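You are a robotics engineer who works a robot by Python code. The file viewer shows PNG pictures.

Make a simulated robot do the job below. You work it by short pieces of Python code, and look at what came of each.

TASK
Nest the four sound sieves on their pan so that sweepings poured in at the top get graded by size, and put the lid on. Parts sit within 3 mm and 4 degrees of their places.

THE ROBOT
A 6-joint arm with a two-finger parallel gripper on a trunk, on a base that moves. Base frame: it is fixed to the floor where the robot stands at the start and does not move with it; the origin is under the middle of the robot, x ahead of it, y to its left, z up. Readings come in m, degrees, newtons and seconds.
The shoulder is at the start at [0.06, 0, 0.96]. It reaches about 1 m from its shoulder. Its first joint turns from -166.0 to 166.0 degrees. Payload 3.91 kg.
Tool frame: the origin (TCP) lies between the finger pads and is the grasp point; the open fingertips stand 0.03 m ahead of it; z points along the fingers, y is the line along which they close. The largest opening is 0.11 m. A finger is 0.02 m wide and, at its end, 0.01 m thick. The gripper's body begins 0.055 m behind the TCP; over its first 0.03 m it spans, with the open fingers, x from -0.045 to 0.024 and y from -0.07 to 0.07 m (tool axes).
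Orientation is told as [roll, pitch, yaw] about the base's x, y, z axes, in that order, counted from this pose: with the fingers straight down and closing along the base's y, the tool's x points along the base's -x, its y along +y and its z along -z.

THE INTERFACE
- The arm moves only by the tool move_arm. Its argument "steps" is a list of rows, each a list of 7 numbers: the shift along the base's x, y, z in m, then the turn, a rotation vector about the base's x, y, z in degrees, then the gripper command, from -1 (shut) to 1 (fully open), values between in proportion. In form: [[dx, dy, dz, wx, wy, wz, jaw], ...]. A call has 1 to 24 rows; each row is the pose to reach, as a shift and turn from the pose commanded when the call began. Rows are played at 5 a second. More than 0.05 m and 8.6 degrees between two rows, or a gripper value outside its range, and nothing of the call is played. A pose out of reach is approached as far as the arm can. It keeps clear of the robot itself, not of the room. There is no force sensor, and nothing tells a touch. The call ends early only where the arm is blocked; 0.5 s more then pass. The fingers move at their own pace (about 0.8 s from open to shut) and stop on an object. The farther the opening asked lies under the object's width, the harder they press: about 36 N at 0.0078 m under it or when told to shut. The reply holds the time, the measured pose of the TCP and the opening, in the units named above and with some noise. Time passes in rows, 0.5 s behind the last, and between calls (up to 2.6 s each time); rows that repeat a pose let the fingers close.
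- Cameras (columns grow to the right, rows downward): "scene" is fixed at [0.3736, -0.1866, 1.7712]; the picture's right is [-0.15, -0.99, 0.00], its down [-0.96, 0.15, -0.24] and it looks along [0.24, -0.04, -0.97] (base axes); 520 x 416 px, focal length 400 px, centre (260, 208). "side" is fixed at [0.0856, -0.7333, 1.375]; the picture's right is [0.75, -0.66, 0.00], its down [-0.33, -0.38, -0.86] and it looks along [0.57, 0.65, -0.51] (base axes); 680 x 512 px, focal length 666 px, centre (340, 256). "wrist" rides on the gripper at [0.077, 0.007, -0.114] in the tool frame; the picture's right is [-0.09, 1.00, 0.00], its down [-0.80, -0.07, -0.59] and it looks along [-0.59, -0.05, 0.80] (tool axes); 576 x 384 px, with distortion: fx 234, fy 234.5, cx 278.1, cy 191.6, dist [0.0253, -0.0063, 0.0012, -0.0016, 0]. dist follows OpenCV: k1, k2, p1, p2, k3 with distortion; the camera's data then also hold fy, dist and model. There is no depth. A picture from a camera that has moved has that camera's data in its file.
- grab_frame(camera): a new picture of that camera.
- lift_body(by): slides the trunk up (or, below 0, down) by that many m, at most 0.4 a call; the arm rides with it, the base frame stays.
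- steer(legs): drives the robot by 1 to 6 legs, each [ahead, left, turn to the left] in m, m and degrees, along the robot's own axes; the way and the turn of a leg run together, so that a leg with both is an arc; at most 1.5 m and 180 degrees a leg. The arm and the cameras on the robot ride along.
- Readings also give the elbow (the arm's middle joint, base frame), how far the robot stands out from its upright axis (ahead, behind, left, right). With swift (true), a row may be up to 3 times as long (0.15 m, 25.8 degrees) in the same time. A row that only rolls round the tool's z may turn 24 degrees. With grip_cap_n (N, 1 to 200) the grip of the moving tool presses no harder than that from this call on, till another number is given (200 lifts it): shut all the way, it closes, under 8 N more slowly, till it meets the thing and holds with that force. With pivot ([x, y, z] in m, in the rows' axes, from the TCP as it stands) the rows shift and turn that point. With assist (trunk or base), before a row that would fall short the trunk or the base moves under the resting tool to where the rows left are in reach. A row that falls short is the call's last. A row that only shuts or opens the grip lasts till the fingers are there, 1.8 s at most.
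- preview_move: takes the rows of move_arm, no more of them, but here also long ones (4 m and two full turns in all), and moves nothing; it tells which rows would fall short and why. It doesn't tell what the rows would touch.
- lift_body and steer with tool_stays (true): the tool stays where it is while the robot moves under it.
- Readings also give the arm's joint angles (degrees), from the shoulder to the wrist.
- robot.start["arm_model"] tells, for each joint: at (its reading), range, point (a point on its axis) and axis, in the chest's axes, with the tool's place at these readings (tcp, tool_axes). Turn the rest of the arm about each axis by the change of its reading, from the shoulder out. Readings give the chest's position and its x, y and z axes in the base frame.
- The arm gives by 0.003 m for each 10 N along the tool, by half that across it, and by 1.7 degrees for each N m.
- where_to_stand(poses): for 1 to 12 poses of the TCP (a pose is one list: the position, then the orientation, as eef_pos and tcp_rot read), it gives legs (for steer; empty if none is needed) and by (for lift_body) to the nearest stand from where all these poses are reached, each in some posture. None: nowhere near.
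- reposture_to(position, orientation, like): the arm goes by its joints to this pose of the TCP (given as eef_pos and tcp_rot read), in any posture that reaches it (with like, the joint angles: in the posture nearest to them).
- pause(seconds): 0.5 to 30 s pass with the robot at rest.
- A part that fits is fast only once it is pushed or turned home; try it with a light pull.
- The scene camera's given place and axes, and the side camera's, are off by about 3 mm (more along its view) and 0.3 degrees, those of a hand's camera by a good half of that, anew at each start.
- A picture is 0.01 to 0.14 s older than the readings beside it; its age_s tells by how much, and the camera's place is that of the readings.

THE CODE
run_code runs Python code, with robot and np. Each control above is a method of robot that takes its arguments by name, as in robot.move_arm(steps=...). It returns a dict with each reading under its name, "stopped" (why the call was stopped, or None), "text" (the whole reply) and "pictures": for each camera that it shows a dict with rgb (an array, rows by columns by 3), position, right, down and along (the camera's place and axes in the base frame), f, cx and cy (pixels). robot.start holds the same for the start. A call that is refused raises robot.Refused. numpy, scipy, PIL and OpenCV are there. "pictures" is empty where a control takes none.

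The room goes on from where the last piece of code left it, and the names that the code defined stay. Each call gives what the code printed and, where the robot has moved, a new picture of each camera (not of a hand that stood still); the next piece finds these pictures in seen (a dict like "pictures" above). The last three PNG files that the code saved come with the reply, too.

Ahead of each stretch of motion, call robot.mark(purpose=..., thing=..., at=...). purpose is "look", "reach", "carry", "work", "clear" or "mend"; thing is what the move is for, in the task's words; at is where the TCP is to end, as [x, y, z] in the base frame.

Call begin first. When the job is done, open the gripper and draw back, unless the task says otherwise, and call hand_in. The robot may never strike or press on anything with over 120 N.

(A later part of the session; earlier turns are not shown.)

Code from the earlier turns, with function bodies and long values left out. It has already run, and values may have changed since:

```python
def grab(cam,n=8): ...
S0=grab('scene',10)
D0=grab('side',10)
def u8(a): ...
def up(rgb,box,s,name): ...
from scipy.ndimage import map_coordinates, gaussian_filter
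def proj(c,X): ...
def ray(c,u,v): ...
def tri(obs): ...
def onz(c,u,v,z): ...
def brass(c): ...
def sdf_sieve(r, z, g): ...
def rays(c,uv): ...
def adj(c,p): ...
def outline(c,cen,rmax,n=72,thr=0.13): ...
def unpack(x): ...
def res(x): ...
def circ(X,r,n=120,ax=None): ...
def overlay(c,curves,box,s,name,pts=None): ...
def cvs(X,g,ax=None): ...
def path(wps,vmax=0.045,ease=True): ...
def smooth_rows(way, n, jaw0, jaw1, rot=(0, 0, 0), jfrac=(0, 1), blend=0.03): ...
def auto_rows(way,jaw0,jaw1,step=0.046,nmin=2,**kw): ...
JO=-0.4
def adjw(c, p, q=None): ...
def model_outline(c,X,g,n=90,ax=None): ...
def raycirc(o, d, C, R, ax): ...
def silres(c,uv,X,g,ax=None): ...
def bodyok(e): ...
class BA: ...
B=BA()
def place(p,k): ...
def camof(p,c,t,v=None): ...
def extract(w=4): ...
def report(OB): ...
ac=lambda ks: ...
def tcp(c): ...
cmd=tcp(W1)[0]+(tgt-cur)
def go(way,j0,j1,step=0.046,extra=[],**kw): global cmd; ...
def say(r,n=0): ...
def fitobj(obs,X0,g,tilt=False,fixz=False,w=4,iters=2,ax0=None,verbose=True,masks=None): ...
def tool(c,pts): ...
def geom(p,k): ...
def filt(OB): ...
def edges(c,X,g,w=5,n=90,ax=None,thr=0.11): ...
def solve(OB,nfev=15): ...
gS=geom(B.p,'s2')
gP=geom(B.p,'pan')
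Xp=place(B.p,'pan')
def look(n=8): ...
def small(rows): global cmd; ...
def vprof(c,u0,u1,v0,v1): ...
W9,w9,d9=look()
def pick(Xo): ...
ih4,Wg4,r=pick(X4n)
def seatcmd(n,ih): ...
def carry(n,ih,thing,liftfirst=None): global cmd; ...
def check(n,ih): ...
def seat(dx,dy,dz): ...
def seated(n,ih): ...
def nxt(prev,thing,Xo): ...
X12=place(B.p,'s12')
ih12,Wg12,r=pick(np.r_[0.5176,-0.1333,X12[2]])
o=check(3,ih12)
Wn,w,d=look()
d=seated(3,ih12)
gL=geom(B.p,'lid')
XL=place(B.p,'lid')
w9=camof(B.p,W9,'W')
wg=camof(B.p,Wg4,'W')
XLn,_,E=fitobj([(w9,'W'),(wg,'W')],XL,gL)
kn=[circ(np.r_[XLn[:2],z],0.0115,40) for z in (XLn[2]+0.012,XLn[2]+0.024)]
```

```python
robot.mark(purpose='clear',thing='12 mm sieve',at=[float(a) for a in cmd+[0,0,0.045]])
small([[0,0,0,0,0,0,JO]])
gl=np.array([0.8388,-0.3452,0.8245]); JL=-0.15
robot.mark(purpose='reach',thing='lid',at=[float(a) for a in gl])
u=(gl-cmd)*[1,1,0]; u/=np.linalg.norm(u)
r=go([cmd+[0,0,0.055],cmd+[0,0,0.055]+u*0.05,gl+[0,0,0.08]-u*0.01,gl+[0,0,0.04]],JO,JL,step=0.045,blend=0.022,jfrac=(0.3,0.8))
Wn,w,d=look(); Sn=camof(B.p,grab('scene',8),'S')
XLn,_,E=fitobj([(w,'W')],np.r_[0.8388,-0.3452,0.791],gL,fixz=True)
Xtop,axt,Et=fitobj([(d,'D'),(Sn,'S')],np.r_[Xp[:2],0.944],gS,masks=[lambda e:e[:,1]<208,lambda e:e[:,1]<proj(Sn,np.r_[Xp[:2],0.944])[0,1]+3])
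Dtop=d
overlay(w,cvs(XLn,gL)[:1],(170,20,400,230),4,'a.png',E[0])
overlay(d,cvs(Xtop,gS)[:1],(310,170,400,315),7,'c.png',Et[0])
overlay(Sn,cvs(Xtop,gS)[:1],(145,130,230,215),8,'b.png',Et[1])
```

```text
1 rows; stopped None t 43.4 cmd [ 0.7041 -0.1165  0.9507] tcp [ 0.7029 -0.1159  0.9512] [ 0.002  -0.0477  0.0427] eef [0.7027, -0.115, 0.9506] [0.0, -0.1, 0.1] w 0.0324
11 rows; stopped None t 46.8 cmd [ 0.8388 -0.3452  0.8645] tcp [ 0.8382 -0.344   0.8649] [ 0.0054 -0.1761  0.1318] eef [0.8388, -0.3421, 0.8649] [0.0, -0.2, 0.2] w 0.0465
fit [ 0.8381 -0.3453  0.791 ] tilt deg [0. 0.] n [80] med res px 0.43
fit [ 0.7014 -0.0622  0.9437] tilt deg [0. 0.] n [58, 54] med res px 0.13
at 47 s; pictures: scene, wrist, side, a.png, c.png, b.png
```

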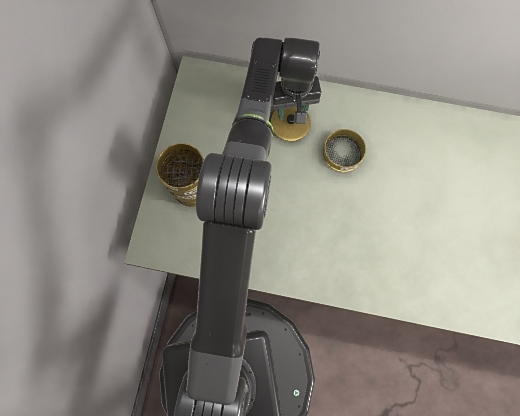

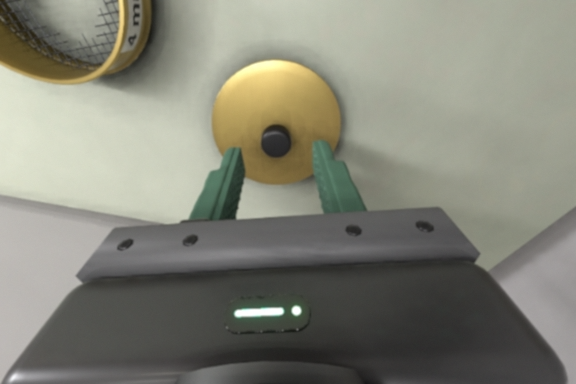

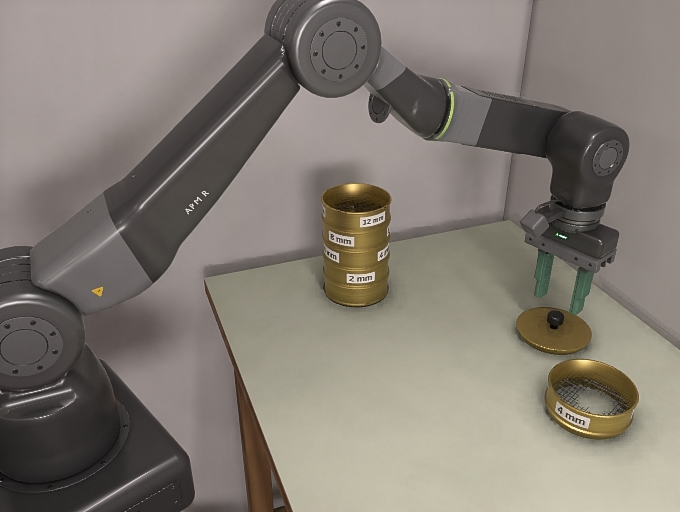

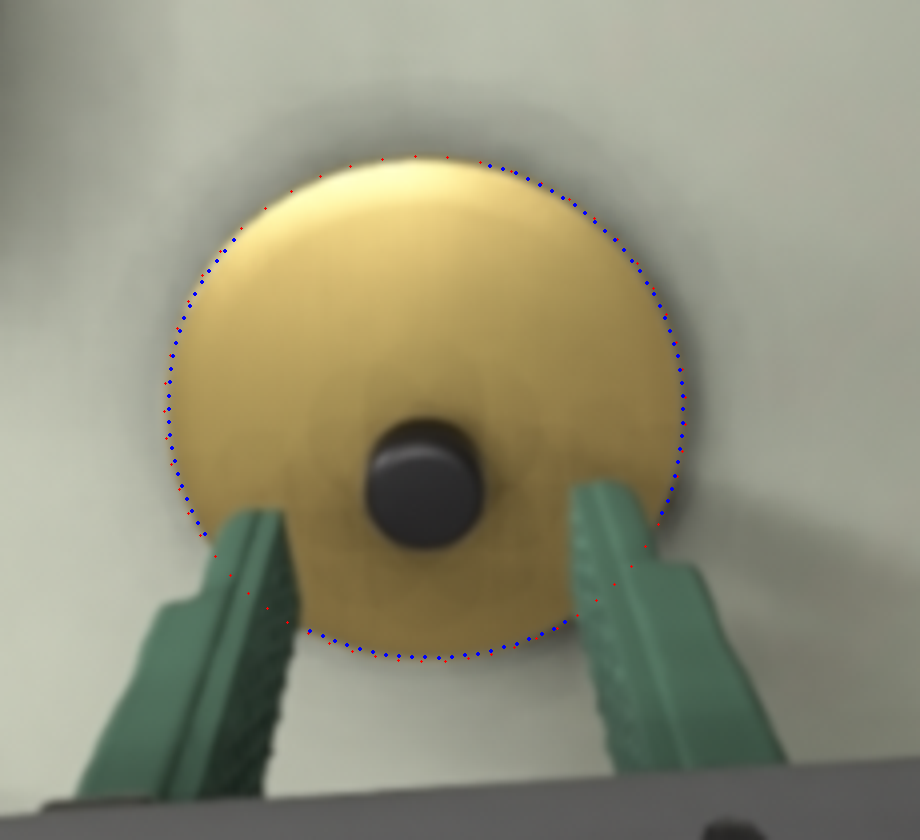

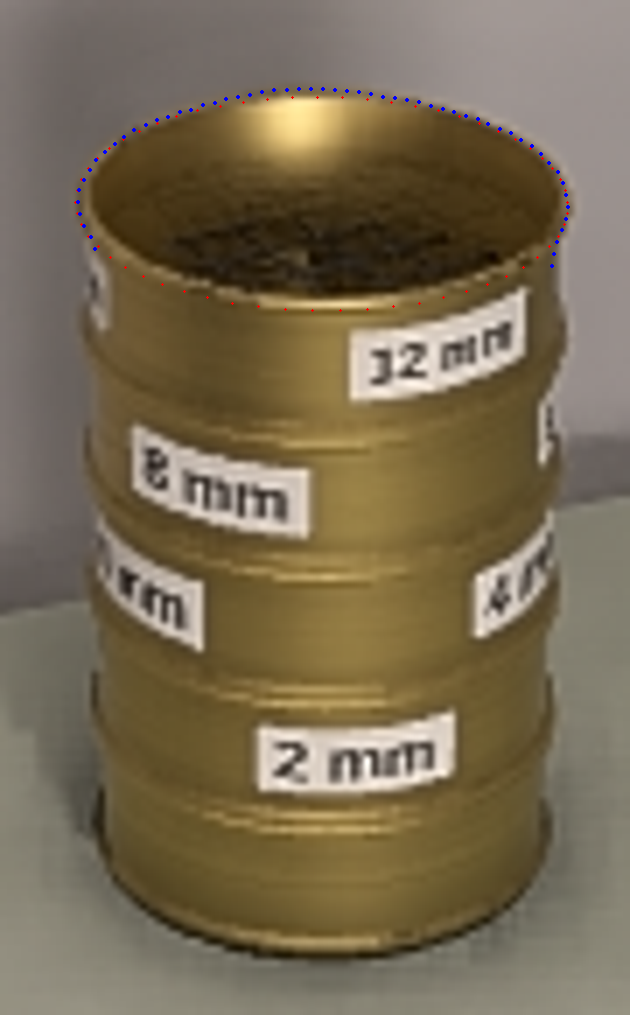

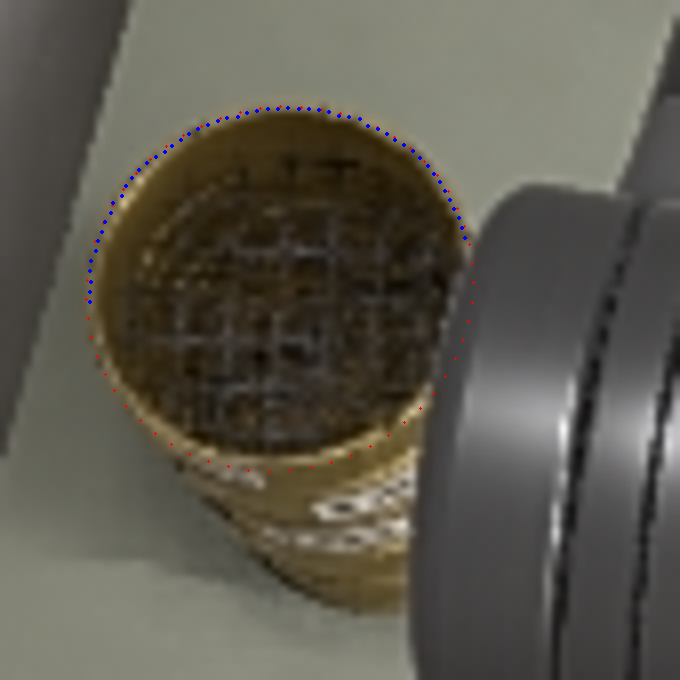

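```python
Dn=camof(B.p,grab('side',16),'D')
def lat(d,zs):
    out=[]
    for z in zs:
        X=np.r_[Xp[:2],z]; cv=proj(d,circ(X,gS['R'],720)); iL,iR=cv[:,0].argmin(),cv[:,0].argmax(); row=[]
        for i,sgn in ((iL,-1),(iR,1)):
            ts=np.arange(5,-4,-0.05); best=[]
            for dv in np.arange(-2,2.1,0.5):
                s=map_coordinates(brass(d),[cv[i,1]+dv+0*ts,cv[i,0]+sgn*ts],order=1); best.append(ts[np.argmax(s>0.12)])
            row.append(sgn*np.mean(best))
        mm=((X-d['position'])@d['along'])/d['f']*1000
        out.append((round(z,3),round(float(np.mean(row)*mm),2),round(float((row[1]-row[0])*mm),2)))
    return out
zs=[0.7815]+[Xp[2]+i*0.0321 for i in range(4)]+[0.9425]
print('now (z, shift to picture right mm, width excess mm)',lat(Dn,zs))
print('start pan',lat(camof(B.p,D0,'D'),[0.7815,Xp[2]-0.0015]))
print('one sieve',lat(d9,[0.7815,Xp[2],Xp[2]+0.031]))
fitobj([(Dn,'D'),(Sn,'S')],Xp,gP,fixz=True,masks=[lambda e:e[:,1]>290,lambda e:e[:,1]>200])
S0c=camof(B.p,S0,'S'); D0c=camof(B.p,D0,'D')
fitobj([(D0c,'D'),(S0c,'S')],Xp,gP,masks=[lambda e:e[:,1]<275,lambda e:e[:,1]<proj(S0c,Xp)[0,1]+3])
Xk=place(B.p,'s12'); print(Xk)
fitobj([(D0c,'D'),(S0c,'S')],Xk,gS,masks=[lambda e:e[:,1]<proj(D0c,Xk)[0,1]+6,lambda e:e[:,1]<proj(S0c,Xk)[0,1]+3])
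overlay(Dn,[circ(np.r_[Xp[:2],z],gS['R'],72) for z in zs],(310,175,400,315),9,'c.png')
```

```text
now (z, shift to picture right mm, width excess mm) [(0.781, -0.26, -1.17), (np.float64(0.815), -0.54, -0.71), (np.float64(0.847), -0.45, 2.58), (np.float64(0.88), -0.71, -0.42), (np.float64(0.912), -1.09, -2.36), (0.943, -1.97, -1.49)]
start pan [(0.781, -0.34, -1.07), (np.float64(0.814), -0.52, -0.68)]
one sieve [(0.781, -0.29, -1.08), (np.float64(0.815), -0.4, -0.85), (np.float64(0.846), -0.21, -0.82)]
fit [ 0.7018 -0.065   0.8154] tilt deg [0. 0.] n [47, 14] med res px 0.2
fit [ 0.7014 -0.065   0.8156] tilt deg [0. 0.] n [54, 61] med res px 0.14
[ 0.5177 -0.1327  0.8213]
fit [ 0.518  -0.1327  0.8211] tilt deg [0. 0.] n [54, 64] med res px 0.15
at 47 s; pictures: c.png
```

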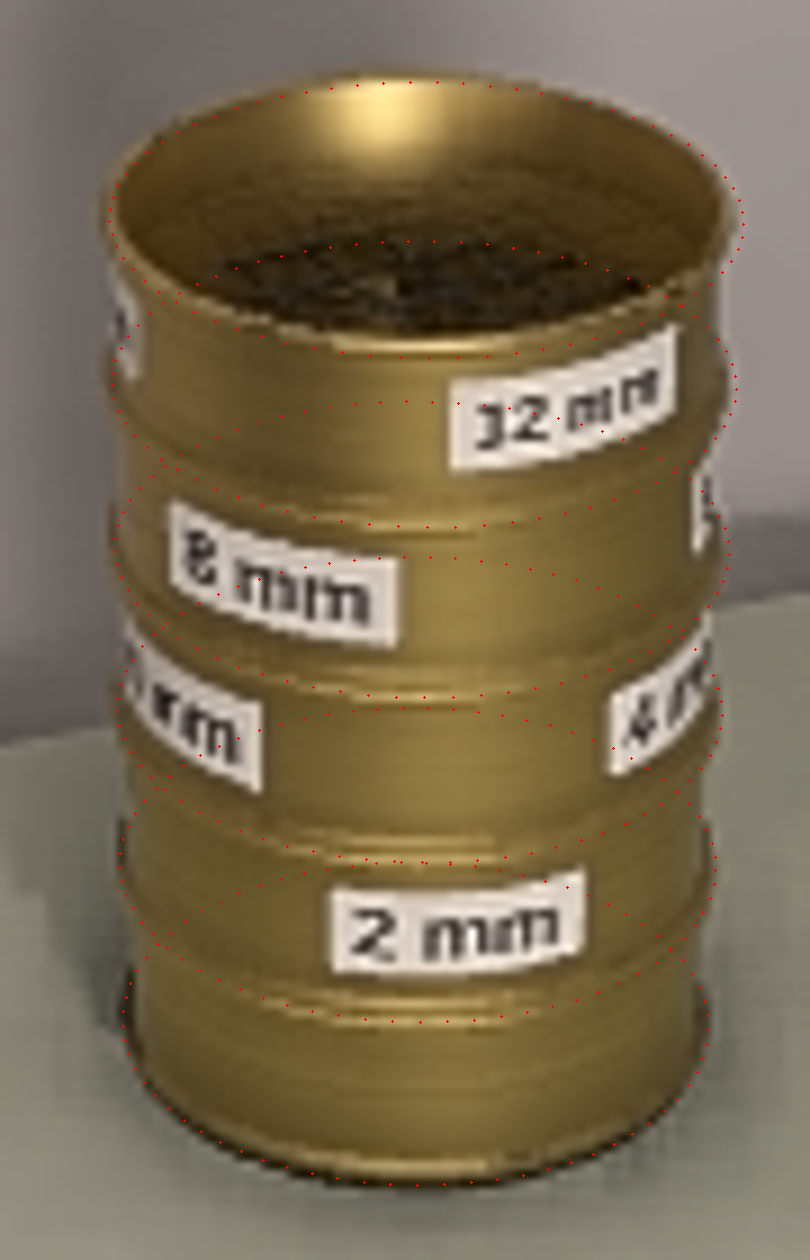

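```python
r=go([[0.8386,-0.3452,0.825]],JL,JL,step=0.02,extra=[-1])
WgL,w,d=look()
XLh,axl,E=fitobj([(w,'W'),(d,'D')],np.r_[0.8386,-0.3452,0.7905],gL,tilt=True)
XLw,_,E2=fitobj([(w,'W')],XLh,gL)
p,_,R=tcp(WgL); print('in tool',R.T@(XLh-p),R.T@axl,R.T@(XLw-p))
overlay(w,cvs(XLw,gL)[:1],(170,20,400,230),4,'a.png',E2[0])
overlay(d,cvs(XLh,gL,axl)[::2],(510,275,600,360),10,'b.png',E[1])
```

```text
4 rows; stopped None t 48.7 cmd [ 0.8386 -0.3452  0.825 ] tcp [ 0.8366 -0.3459  0.8266] [-0.1809 -0.0613  0.1091] eef [0.8374, -0.3445, 0.8261] [-0.2, 0.0, 0.2] w 0.0225
fit [ 0.8383 -0.346   0.7906] tilt deg [ 0.4599 -0.1755] n [78, 100] med res px 0.13
fit [ 0.8382 -0.3459  0.7902] tilt deg [0. 0.] n [79] med res px 0.1
in tool [-0.0016  0.0001  0.036 ] [-0.0091 -0.0062 -0.9999] [-0.0015  0.0001  0.0364]
at 49 s; pictures: scene, wrist, side, a.png, b.png
```

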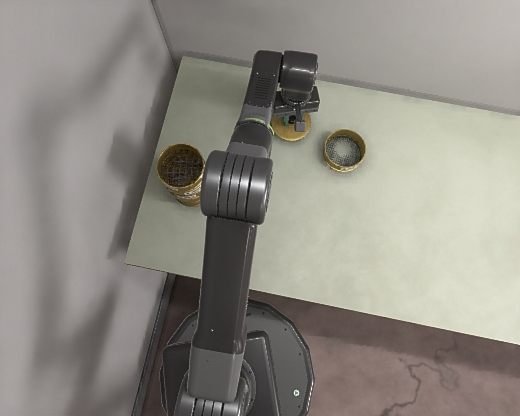

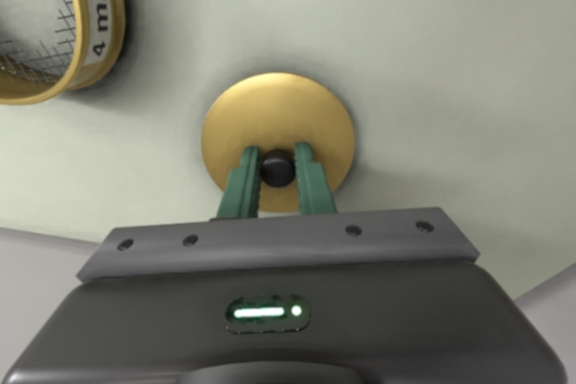

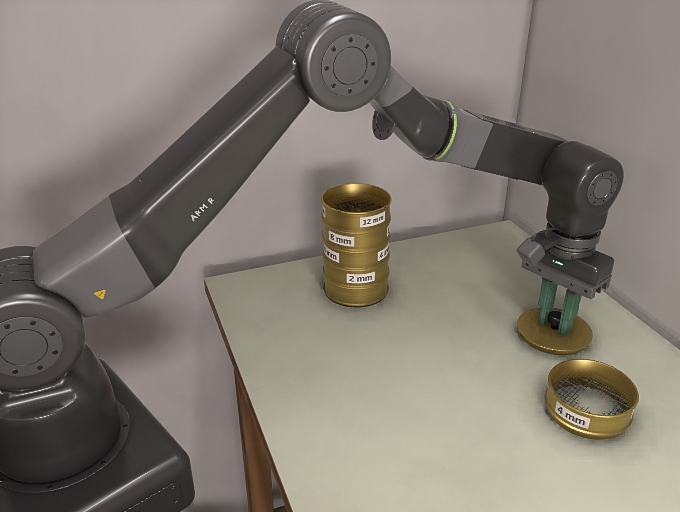

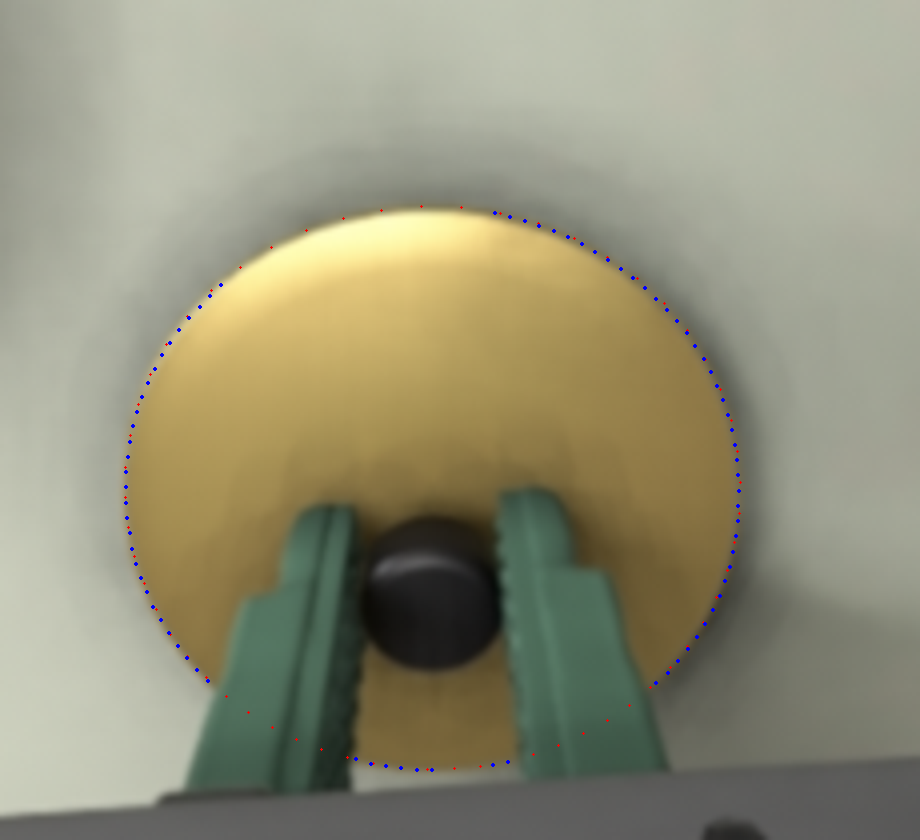

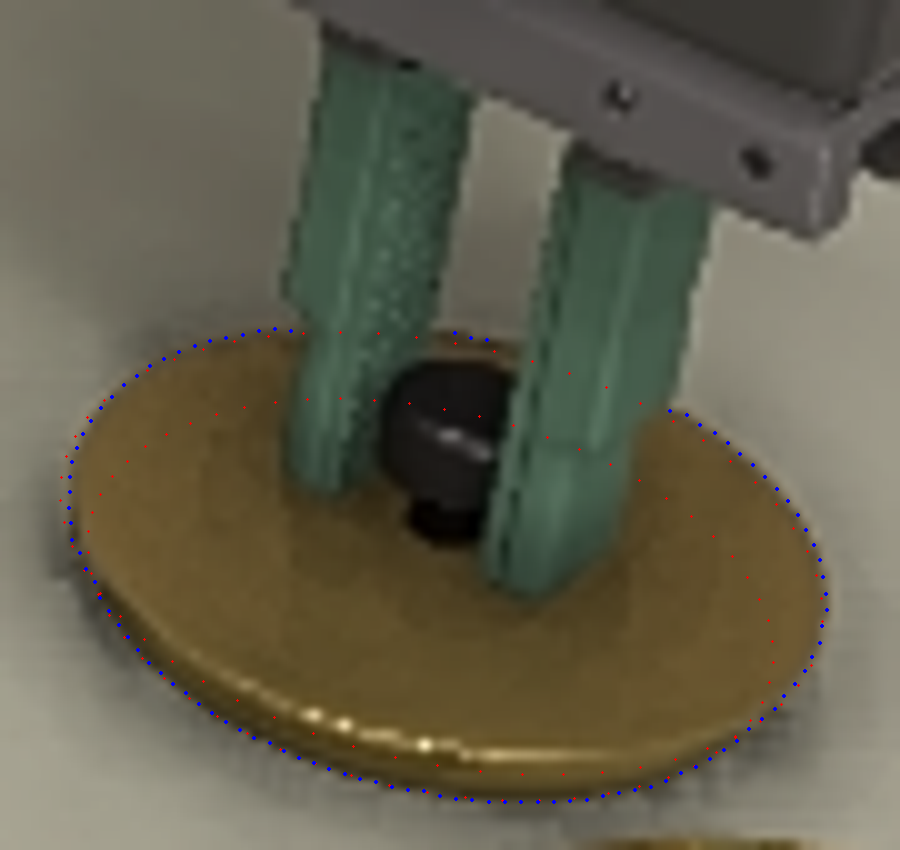

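```python
ihL=np.array([-0.0015,0.0001,0.0362])
hov=np.array([0.7008,-0.0628,0.9937])
robot.mark(purpose='carry',thing='lid',at=[float(a) for a in hov-[0,0,0.013]])
way=[cmd+[0,0,0.06],np.array([0.77,-0.205,1.02]),hov+[0,0,0.024],hov+[0,0,0.004]]
rows=auto_rows([np.array(w_)-cmd for w_ in way],-1,-1,step=0.044,blend=0.028)
for dz in (0.0015,0): rows.append([*map(float,hov+[0,0,dz]-cmd),0,0,0,-1])
r=robot.move_arm(steps=rows); cmd=hov.copy(); say(r,len(rows))
Wn,w,d=look(12); p,_,R=tcp(Wn); Xg=p+R@ihL; print('held',Xg)
Xd,axd,Ed=fitobj([(d,'D'),(w,'W')],Xg,gL,tilt=False,masks=[lambda e:e[:,1]<proj(d,Xg)[0,1]+5,lambda e:e[:,1]>115])
Xb,_,Eb=fitobj([(w,'W')],Xp,gP,fixz=True,masks=[lambda e:(e[:,1]<62)])
print(lat(d,zs))
overlay(w,cvs(Xg,gL)[:1]+cvs(Xtop,gS)[:2]+cvs(Xp,gP)[1:2],(180,20,380,230),5,'a.png',np.vstack([Ed[1],Eb[0]]))
overlay(d,cvs(Xg,gL)[::2]+cvs(Xtop,gS)[:1],(310,160,400,250),11,'c.png',Ed[0])
```

```text
15 rows; stopped None t 52.6 cmd [ 0.7008 -0.0628  0.9937] tcp [ 0.7005 -0.0632  0.9944] [-0.2802  0.0721  0.126 ] eef [0.7, -0.0623, 0.9924] [-0.3, 0.1, 0.1] w 0.0225
held [ 0.7019 -0.0633  0.9582]
fit [ 0.7015 -0.0633  0.9579] tilt deg [0. 0.] n [41, 53] med res px 0.16
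fit [ 0.7018 -0.0652  0.8154] tilt deg [0. 0.] n [32] med res px 0.05
[(0.781, -0.25, -1.12), (np.float64(0.815), -0.57, -0.68), (np.float64(0.847), -0.54, 2.76), (np.float64(0.88), -0.7, -0.4), (np.float64(0.912), -1.42, -1.67), (0.943, -1.89, -1.75)]
at 53 s; pictures: scene, wrist, side, a.png, c.png
```

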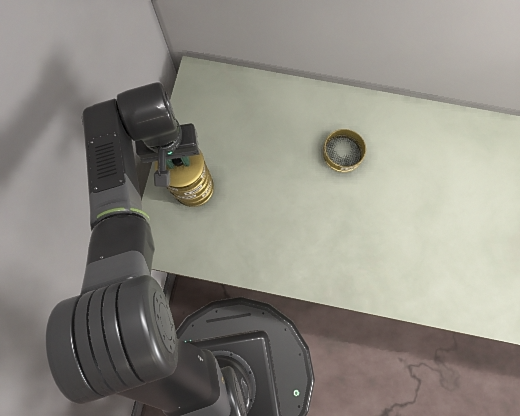

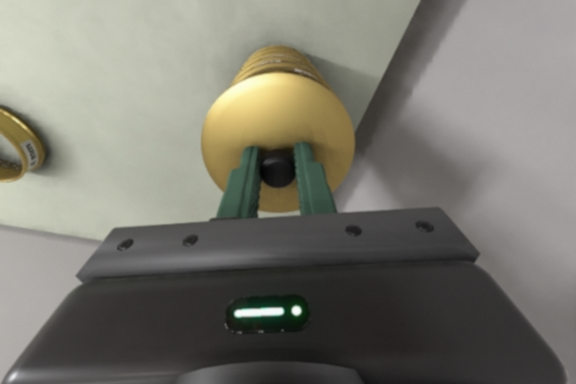

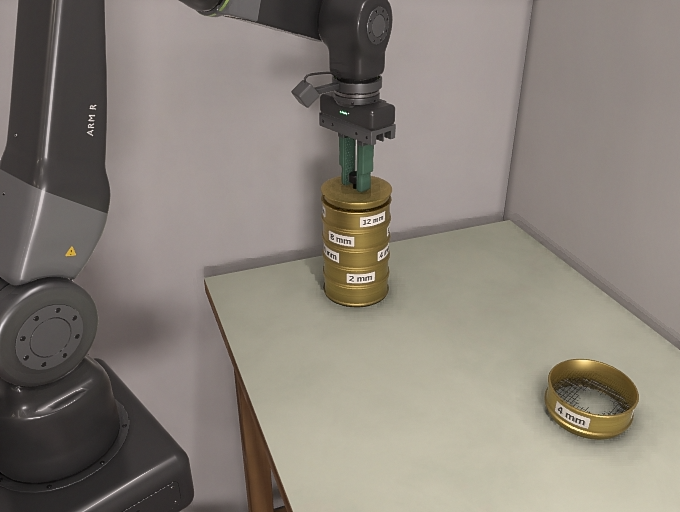

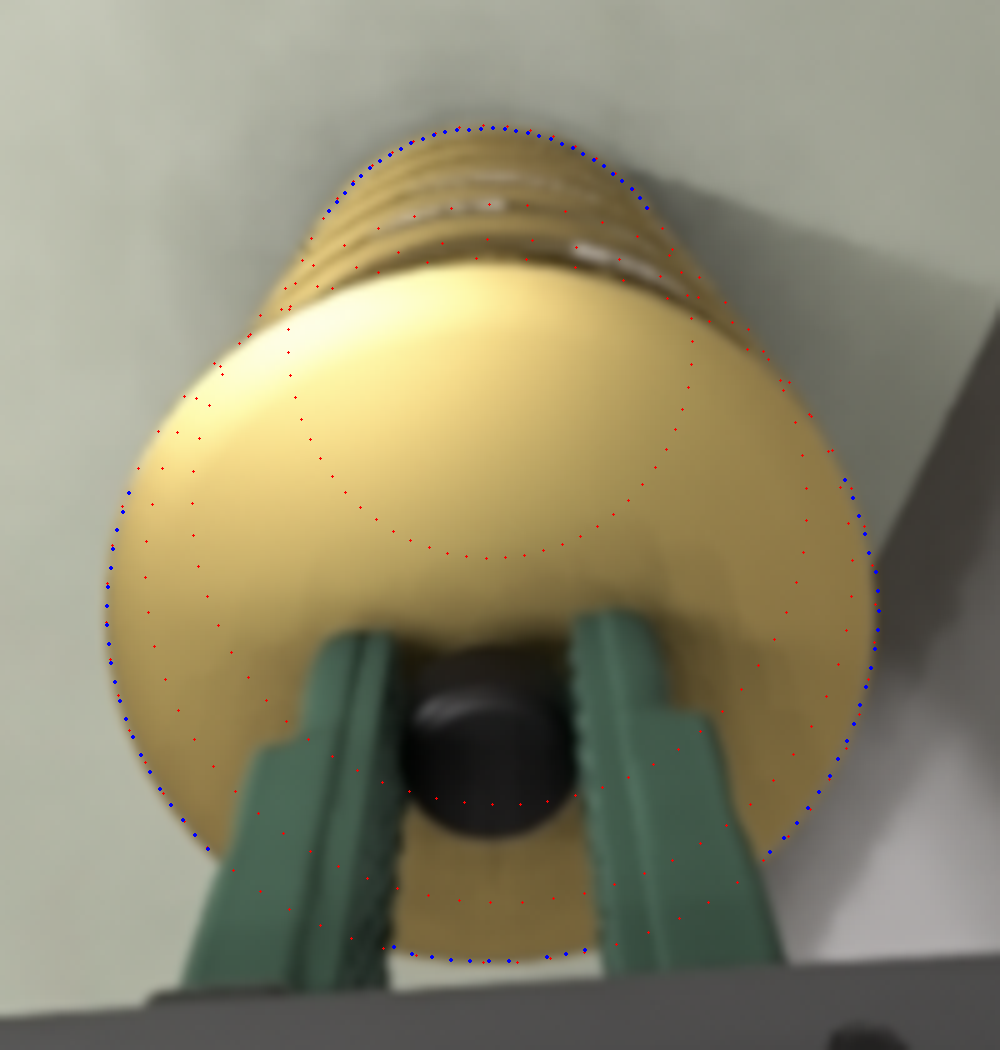

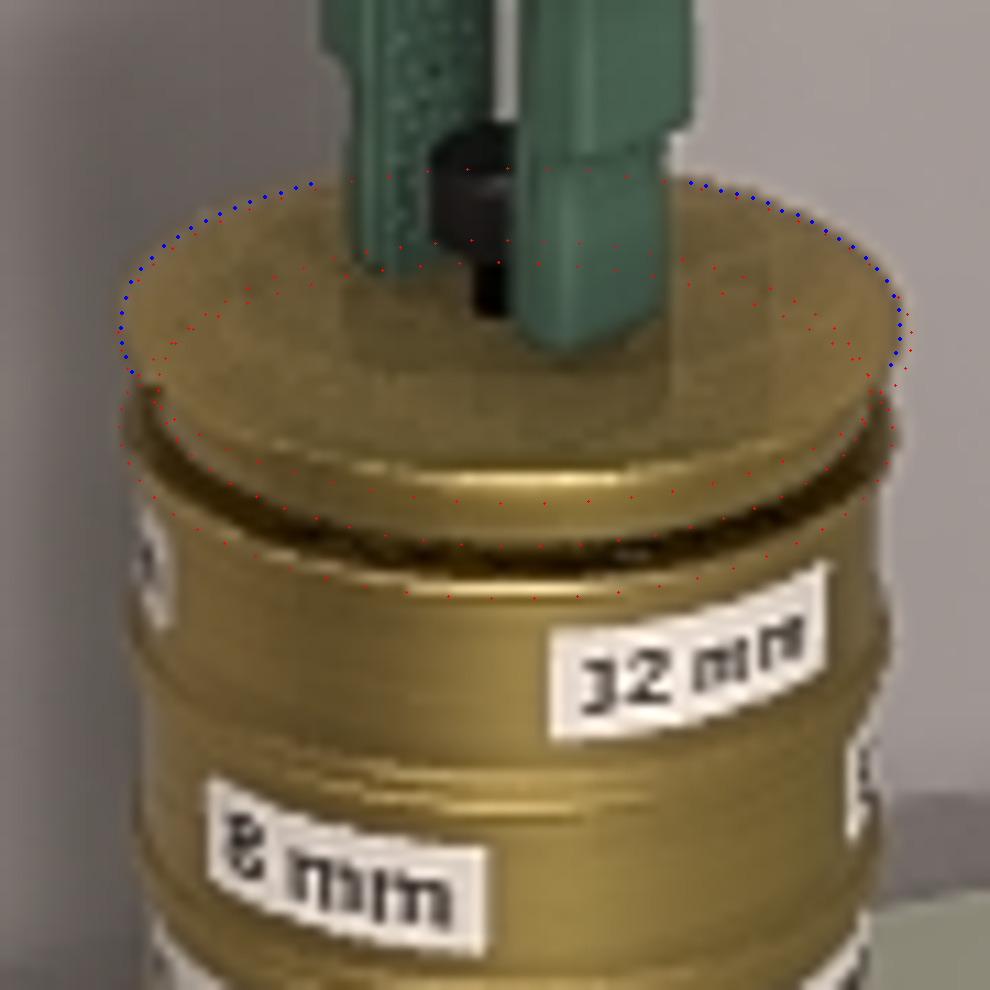

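```python
r=small([[0,0.0005,-0.002,0,0,0,-1],[0,0.0005,-0.006,0,0,0,-1],[0,0,-0.009,0,0,0,-1],[0.0002,-0.0015,-0.0105,0,0,0,-1],[0.0002,-0.0015,-0.014,0,0,0,-1]])
Wn,w,d=look(12); p,_,R=tcp(Wn); Xg=p+R@ihL; print('held',Xg)
Xd,axd,Ed=fitobj([(d,'D'),(w,'W')],Xg,gL,tilt=True,masks=[lambda e:e[:,1]<proj(d,Xg)[0,1]+5,lambda e:e[:,1]>115])
print(lat(d,zs))
overlay(d,[],(310,165,400,315),8,'c.png')
```

```text
5 rows; stopped None t 53.9 cmd [ 0.701  -0.0643  0.9797] tcp [ 0.6989 -0.0639  0.9803] [-0.1605 -0.0145  0.0797] eef [0.6991, -0.063, 0.9781] [-0.2, 0.1, 0.1] w 0.0226
held [ 0.7004 -0.0639  0.9441]
fit [ 0.7006 -0.0639  0.9441] tilt deg [ 0.5587 -0.2462] n [42, 53] med res px 0.17
[(0.781, -0.28, -1.04), (np.float64(0.815), -0.57, -0.72), (np.float64(0.847), -0.54, 2.73), (np.float64(0.88), -0.18, 0.81), (np.float64(0.912), -0.9, -2.85), (0.943, -1.69, -0.52)]
at 54 s; pictures: scene, wrist, side, c.png
```

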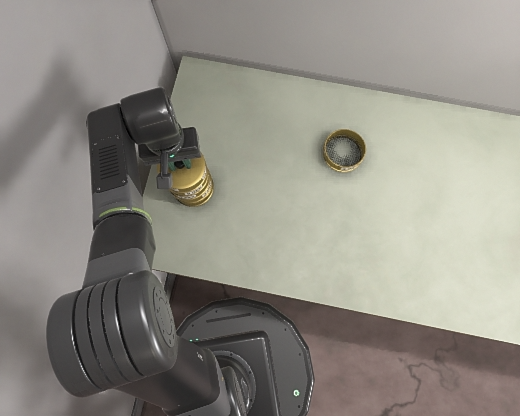

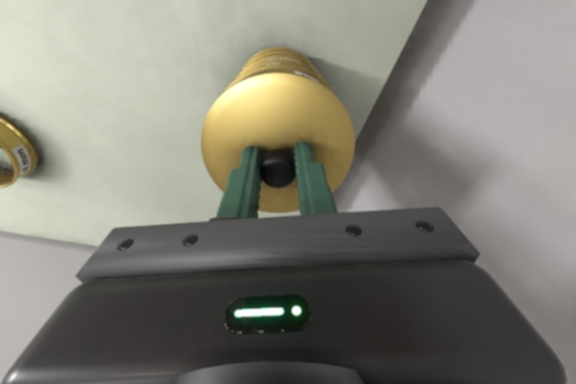

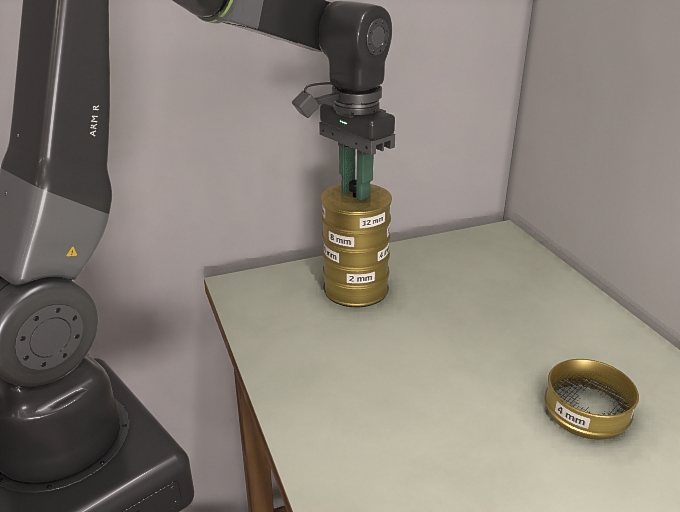

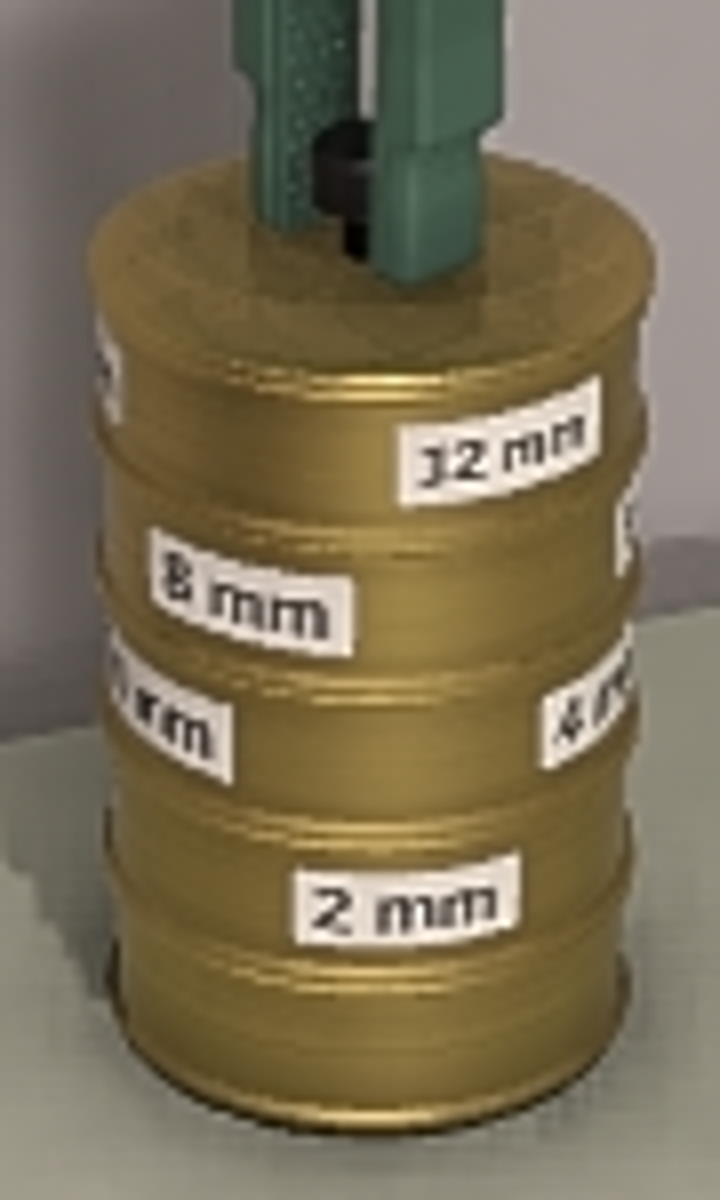

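```python
dprev=d
robot.mark(purpose='work',thing='lid',at=[float(a) for a in cmd-[0,0,0.003]])
r=small([[0.0004,0,-0.003,0,0,0,-1]])
Wn,w,d=look(12)
print(vprof(dprev,354,359,205,222)); print(vprof(d,354,359,205,222))
Xd,axd,Ed=fitobj([(d,'D'),(w,'W')],Xg,gL,tilt=True,masks=[lambda e:e[:,1]<proj(d,Xg)[0,1]+5,lambda e:e[:,1]>115])
overlay(d,[],(310,165,400,315),8,'c.png')
```

```text
1 rows; stopped None t 54.4 cmd [ 0.7014 -0.0643  0.9767] tcp [ 0.6999 -0.0651  0.9806] [-0.0952 -0.1104  0.098 ] eef [0.699, -0.0631, 0.9778] [0.0, 0.0, 0.1] w 0.0226
[ 75.  76.  78.  78.  81.  65.  71. 214. 112. 193.  86. 112. 112. 111. 115. 116. 115.]
[ 74.  75.  79.  77.  79.  80.  64.  81. 144. 174.  85. 112. 111. 110. 114. 116. 114.]
fit [ 0.7016 -0.0649  0.9445] tilt deg [ 1.2004 -0.1137] n [41, 53] med res px 0.16
at 54 s; pictures: scene, wrist, side, c.png
```

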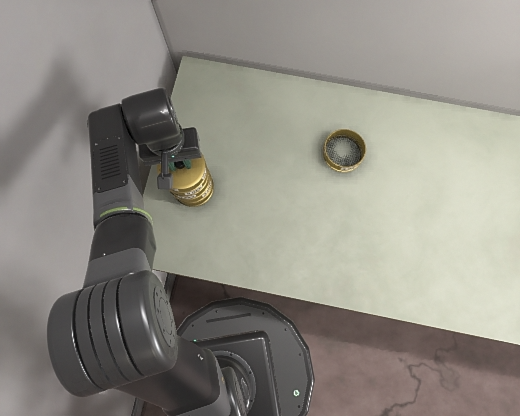

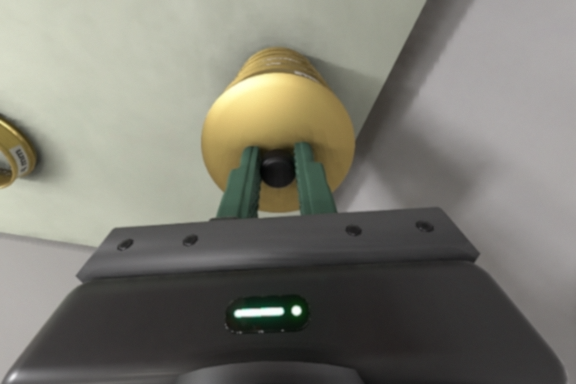

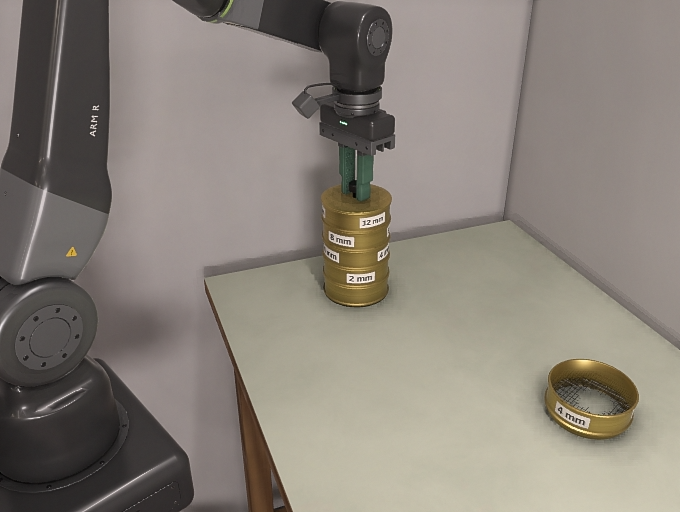

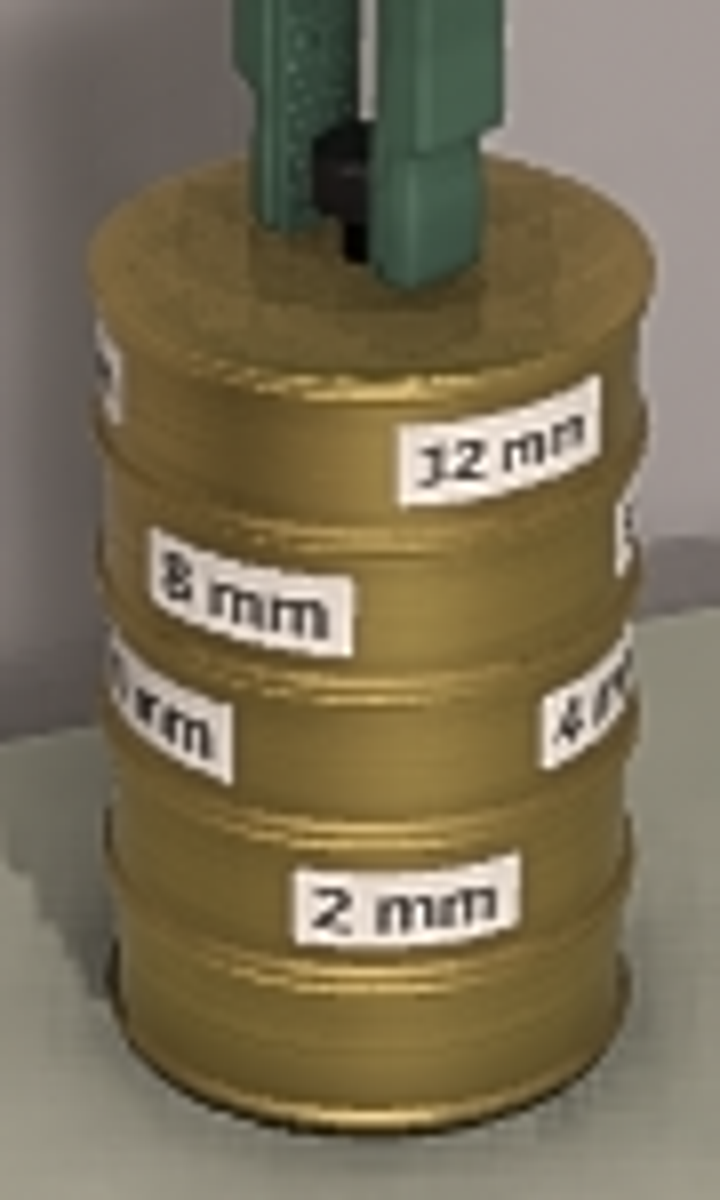

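```python
end=np.array([0.66,-0.22,1.07])
robot.mark(purpose='clear',thing='lid',at=[float(a) for a in end])
r=small([[0,0,0.002,0,0,0,0.0],[0,0,0.002,0,0,0,0.0]])
assert r['grip_width']>0.032
r=go([cmd+[0,0,0.07],end],0.0,1,step=0.04,blend=0.03,jfrac=(0.2,0.8))
Wn,w,d=look(14); Sn=camof(B.p,grab('scene',10),'S')
XF,axF,EF=fitobj([(d,'D'),(Sn,'S')],np.r_[0.701,-0.064,0.9445],gL,tilt=False,masks=[lambda e:e[:,1]<proj(d,Xg)[0,1]+5,lambda e:e[:,1]<proj(Sn,Xg)[0,1]+3])
print('lid - pan axis',(XF-Xp)[:2]); print(lat(d,zs))
fitobj([(d,'D')],Xp,gP,fixz=True,masks=[lambda e:e[:,1]>290])
print(place(B.p,'torn')); fitobj([(d,'D')],place(B.p,'torn'),gS,fixz=True)
overlay(d,[],(310,165,400,315),8,'c.png')
overlay(Sn,cvs(XF,gL)[:1],(145,130,230,215),8,'b.png')
```

```text
2 rows; stopped None t 55.2 cmd [ 0.7014 -0.0643  0.9787] tcp [ 0.6997 -0.0642  0.9765] [-0.08    0.1032  0.1006] eef [0.6989, -0.0629, 0.9771] [0.0, 0.0, 0.1] w 0.0544
7 rows; stopped None t 57.6 cmd [ 0.66 -0.22  1.07] tcp [ 0.66   -0.2199  1.0702] [-0.0683 -0.0328  0.0731] eef [0.6579, -0.22, 1.0708] [0.0, 0.0, 0.1] w 0.1086
fit [ 0.6992 -0.0649  0.9447] tilt deg [0. 0.] n [52, 21] med res px 0.08
lid - pan axis [-0.0026  0.0001]
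[(0.781, -0.18, -1.03), (np.float64(0.815), -0.51, -0.62), (np.float64(0.847), -0.49, 2.63), (np.float64(0.88), -0.17, 0.79), (np.float64(0.912), -0.93, -3.04), (0.943, -1.65, -0.63)]
fit [ 0.7014 -0.0648  0.8154] tilt deg [0. 0.] n [47] med res px 0.17
[ 0.7331 -0.4654  0.8213]
fit [ 0.7332 -0.4655  0.8213] tilt deg [0. 0.] n [117] med res px 0.1
at 58 s; pictures: scene, wrist, side, c.png, b.png
```

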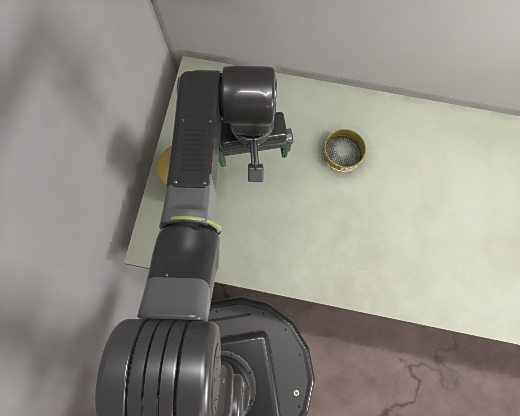

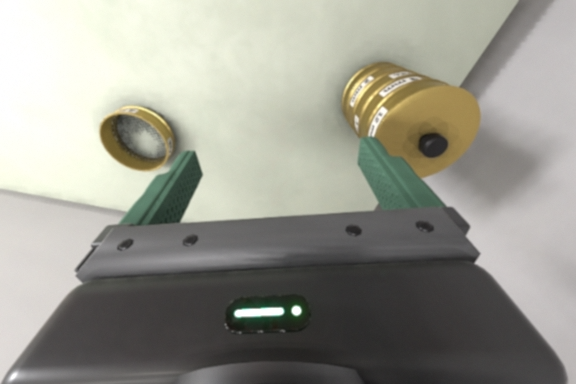

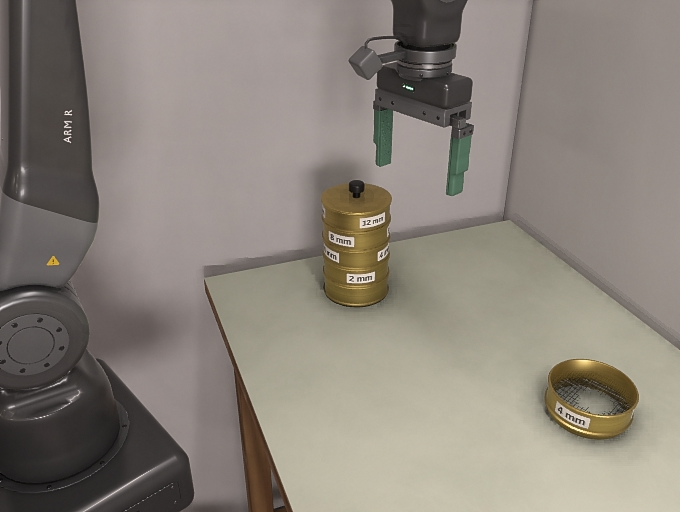

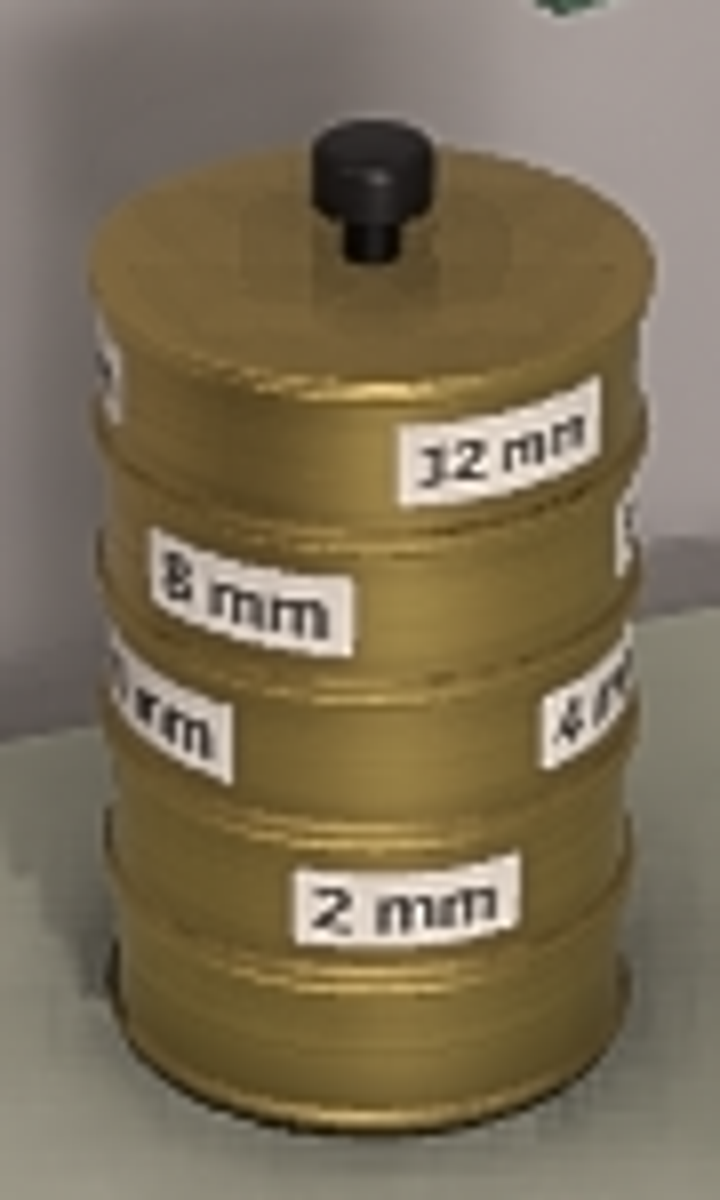

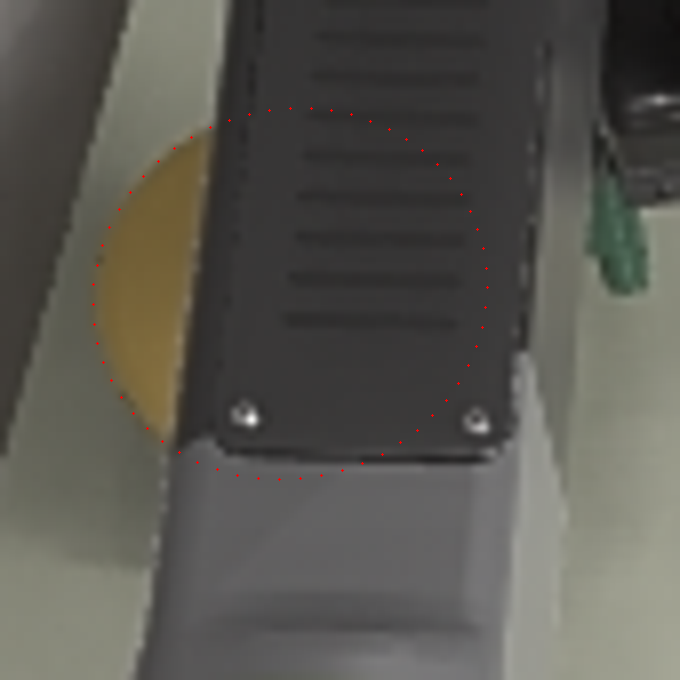

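```python
XF,axF,EF=fitobj([(d,'D'),(w,'W')],np.r_[0.7005,-0.064,0.9445],gL,tilt=False,masks=[lambda e:e[:,1]<proj(d,Xg)[0,1]+5,lambda e:e[:,0]>440])
Xb,_,Eb=fitobj([(w,'W'),(d,'D')],Xp,gP,fixz=True,masks=[lambda e:(e[:,0]<385)&(e[:,1]<112),lambda e:e[:,1]>290])
print('lid - pan',(XF-Xb)*1000)
fitobj([(d,'D'),(w,'W')],XF,gL,tilt=True,masks=[lambda e:e[:,1]<proj(d,Xg)[0,1]+5,lambda e:e[:,0]>440])
overlay(w,cvs(XF,gL)[:1]+cvs(Xb,gP)[1:2],(330,50,495,190),7,'a.png',np.vstack([EF[1],Eb[0]]))
```

```text
fit [ 0.7003 -0.0659  0.9443] tilt deg [0. 0.] n [50, 48] med res px 0.21
fit [ 0.7017 -0.0653  0.8154] tilt deg [0. 0.] n [38, 47] med res px 0.2
lid - pan [ -1.4401  -0.6089 128.9637]
fit [ 0.6997 -0.0674  0.9441] tilt deg [-0.0609 -2.1341] n [51, 47] med res px 0.09
at 58 s; pictures: a.png
```

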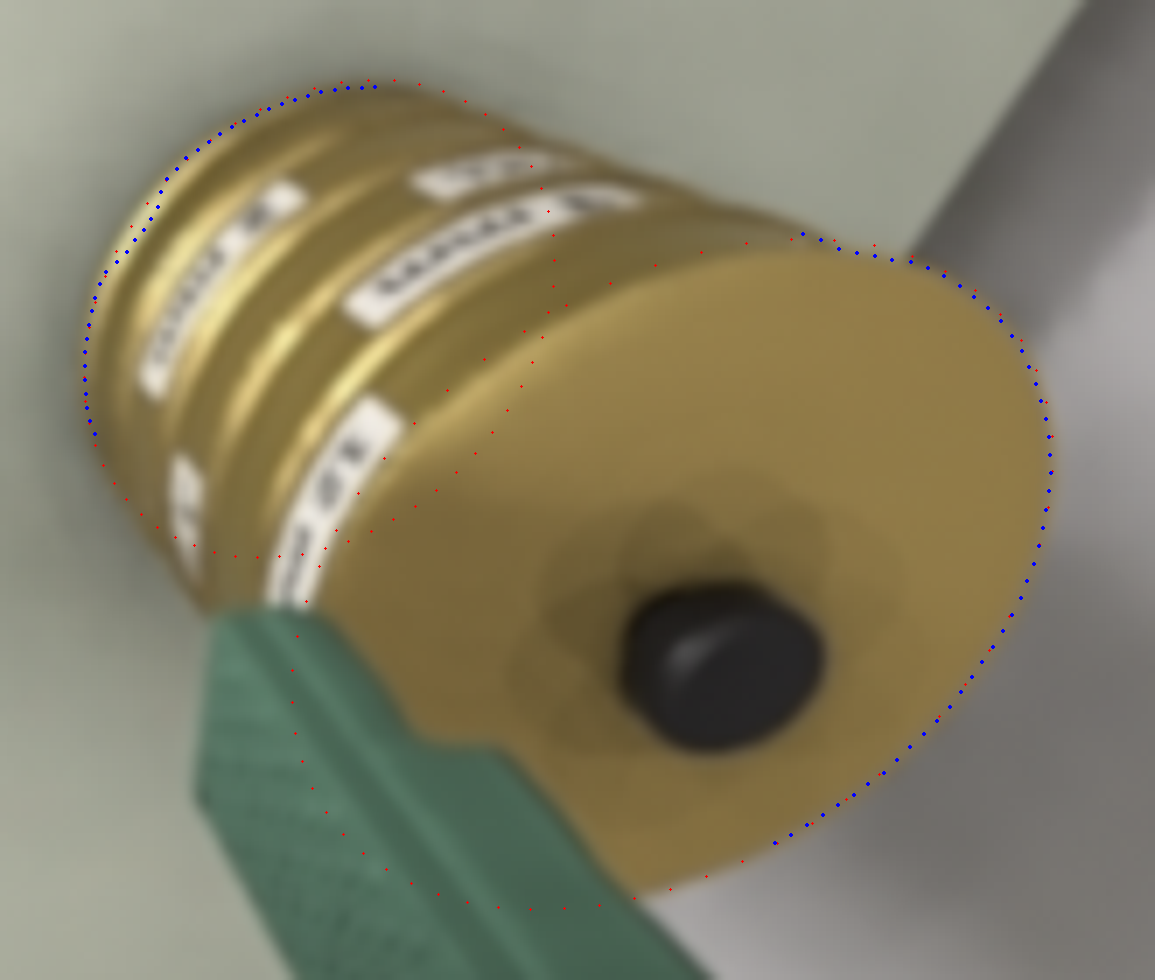

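Request:
hand_in()

```text
Handed in.
```

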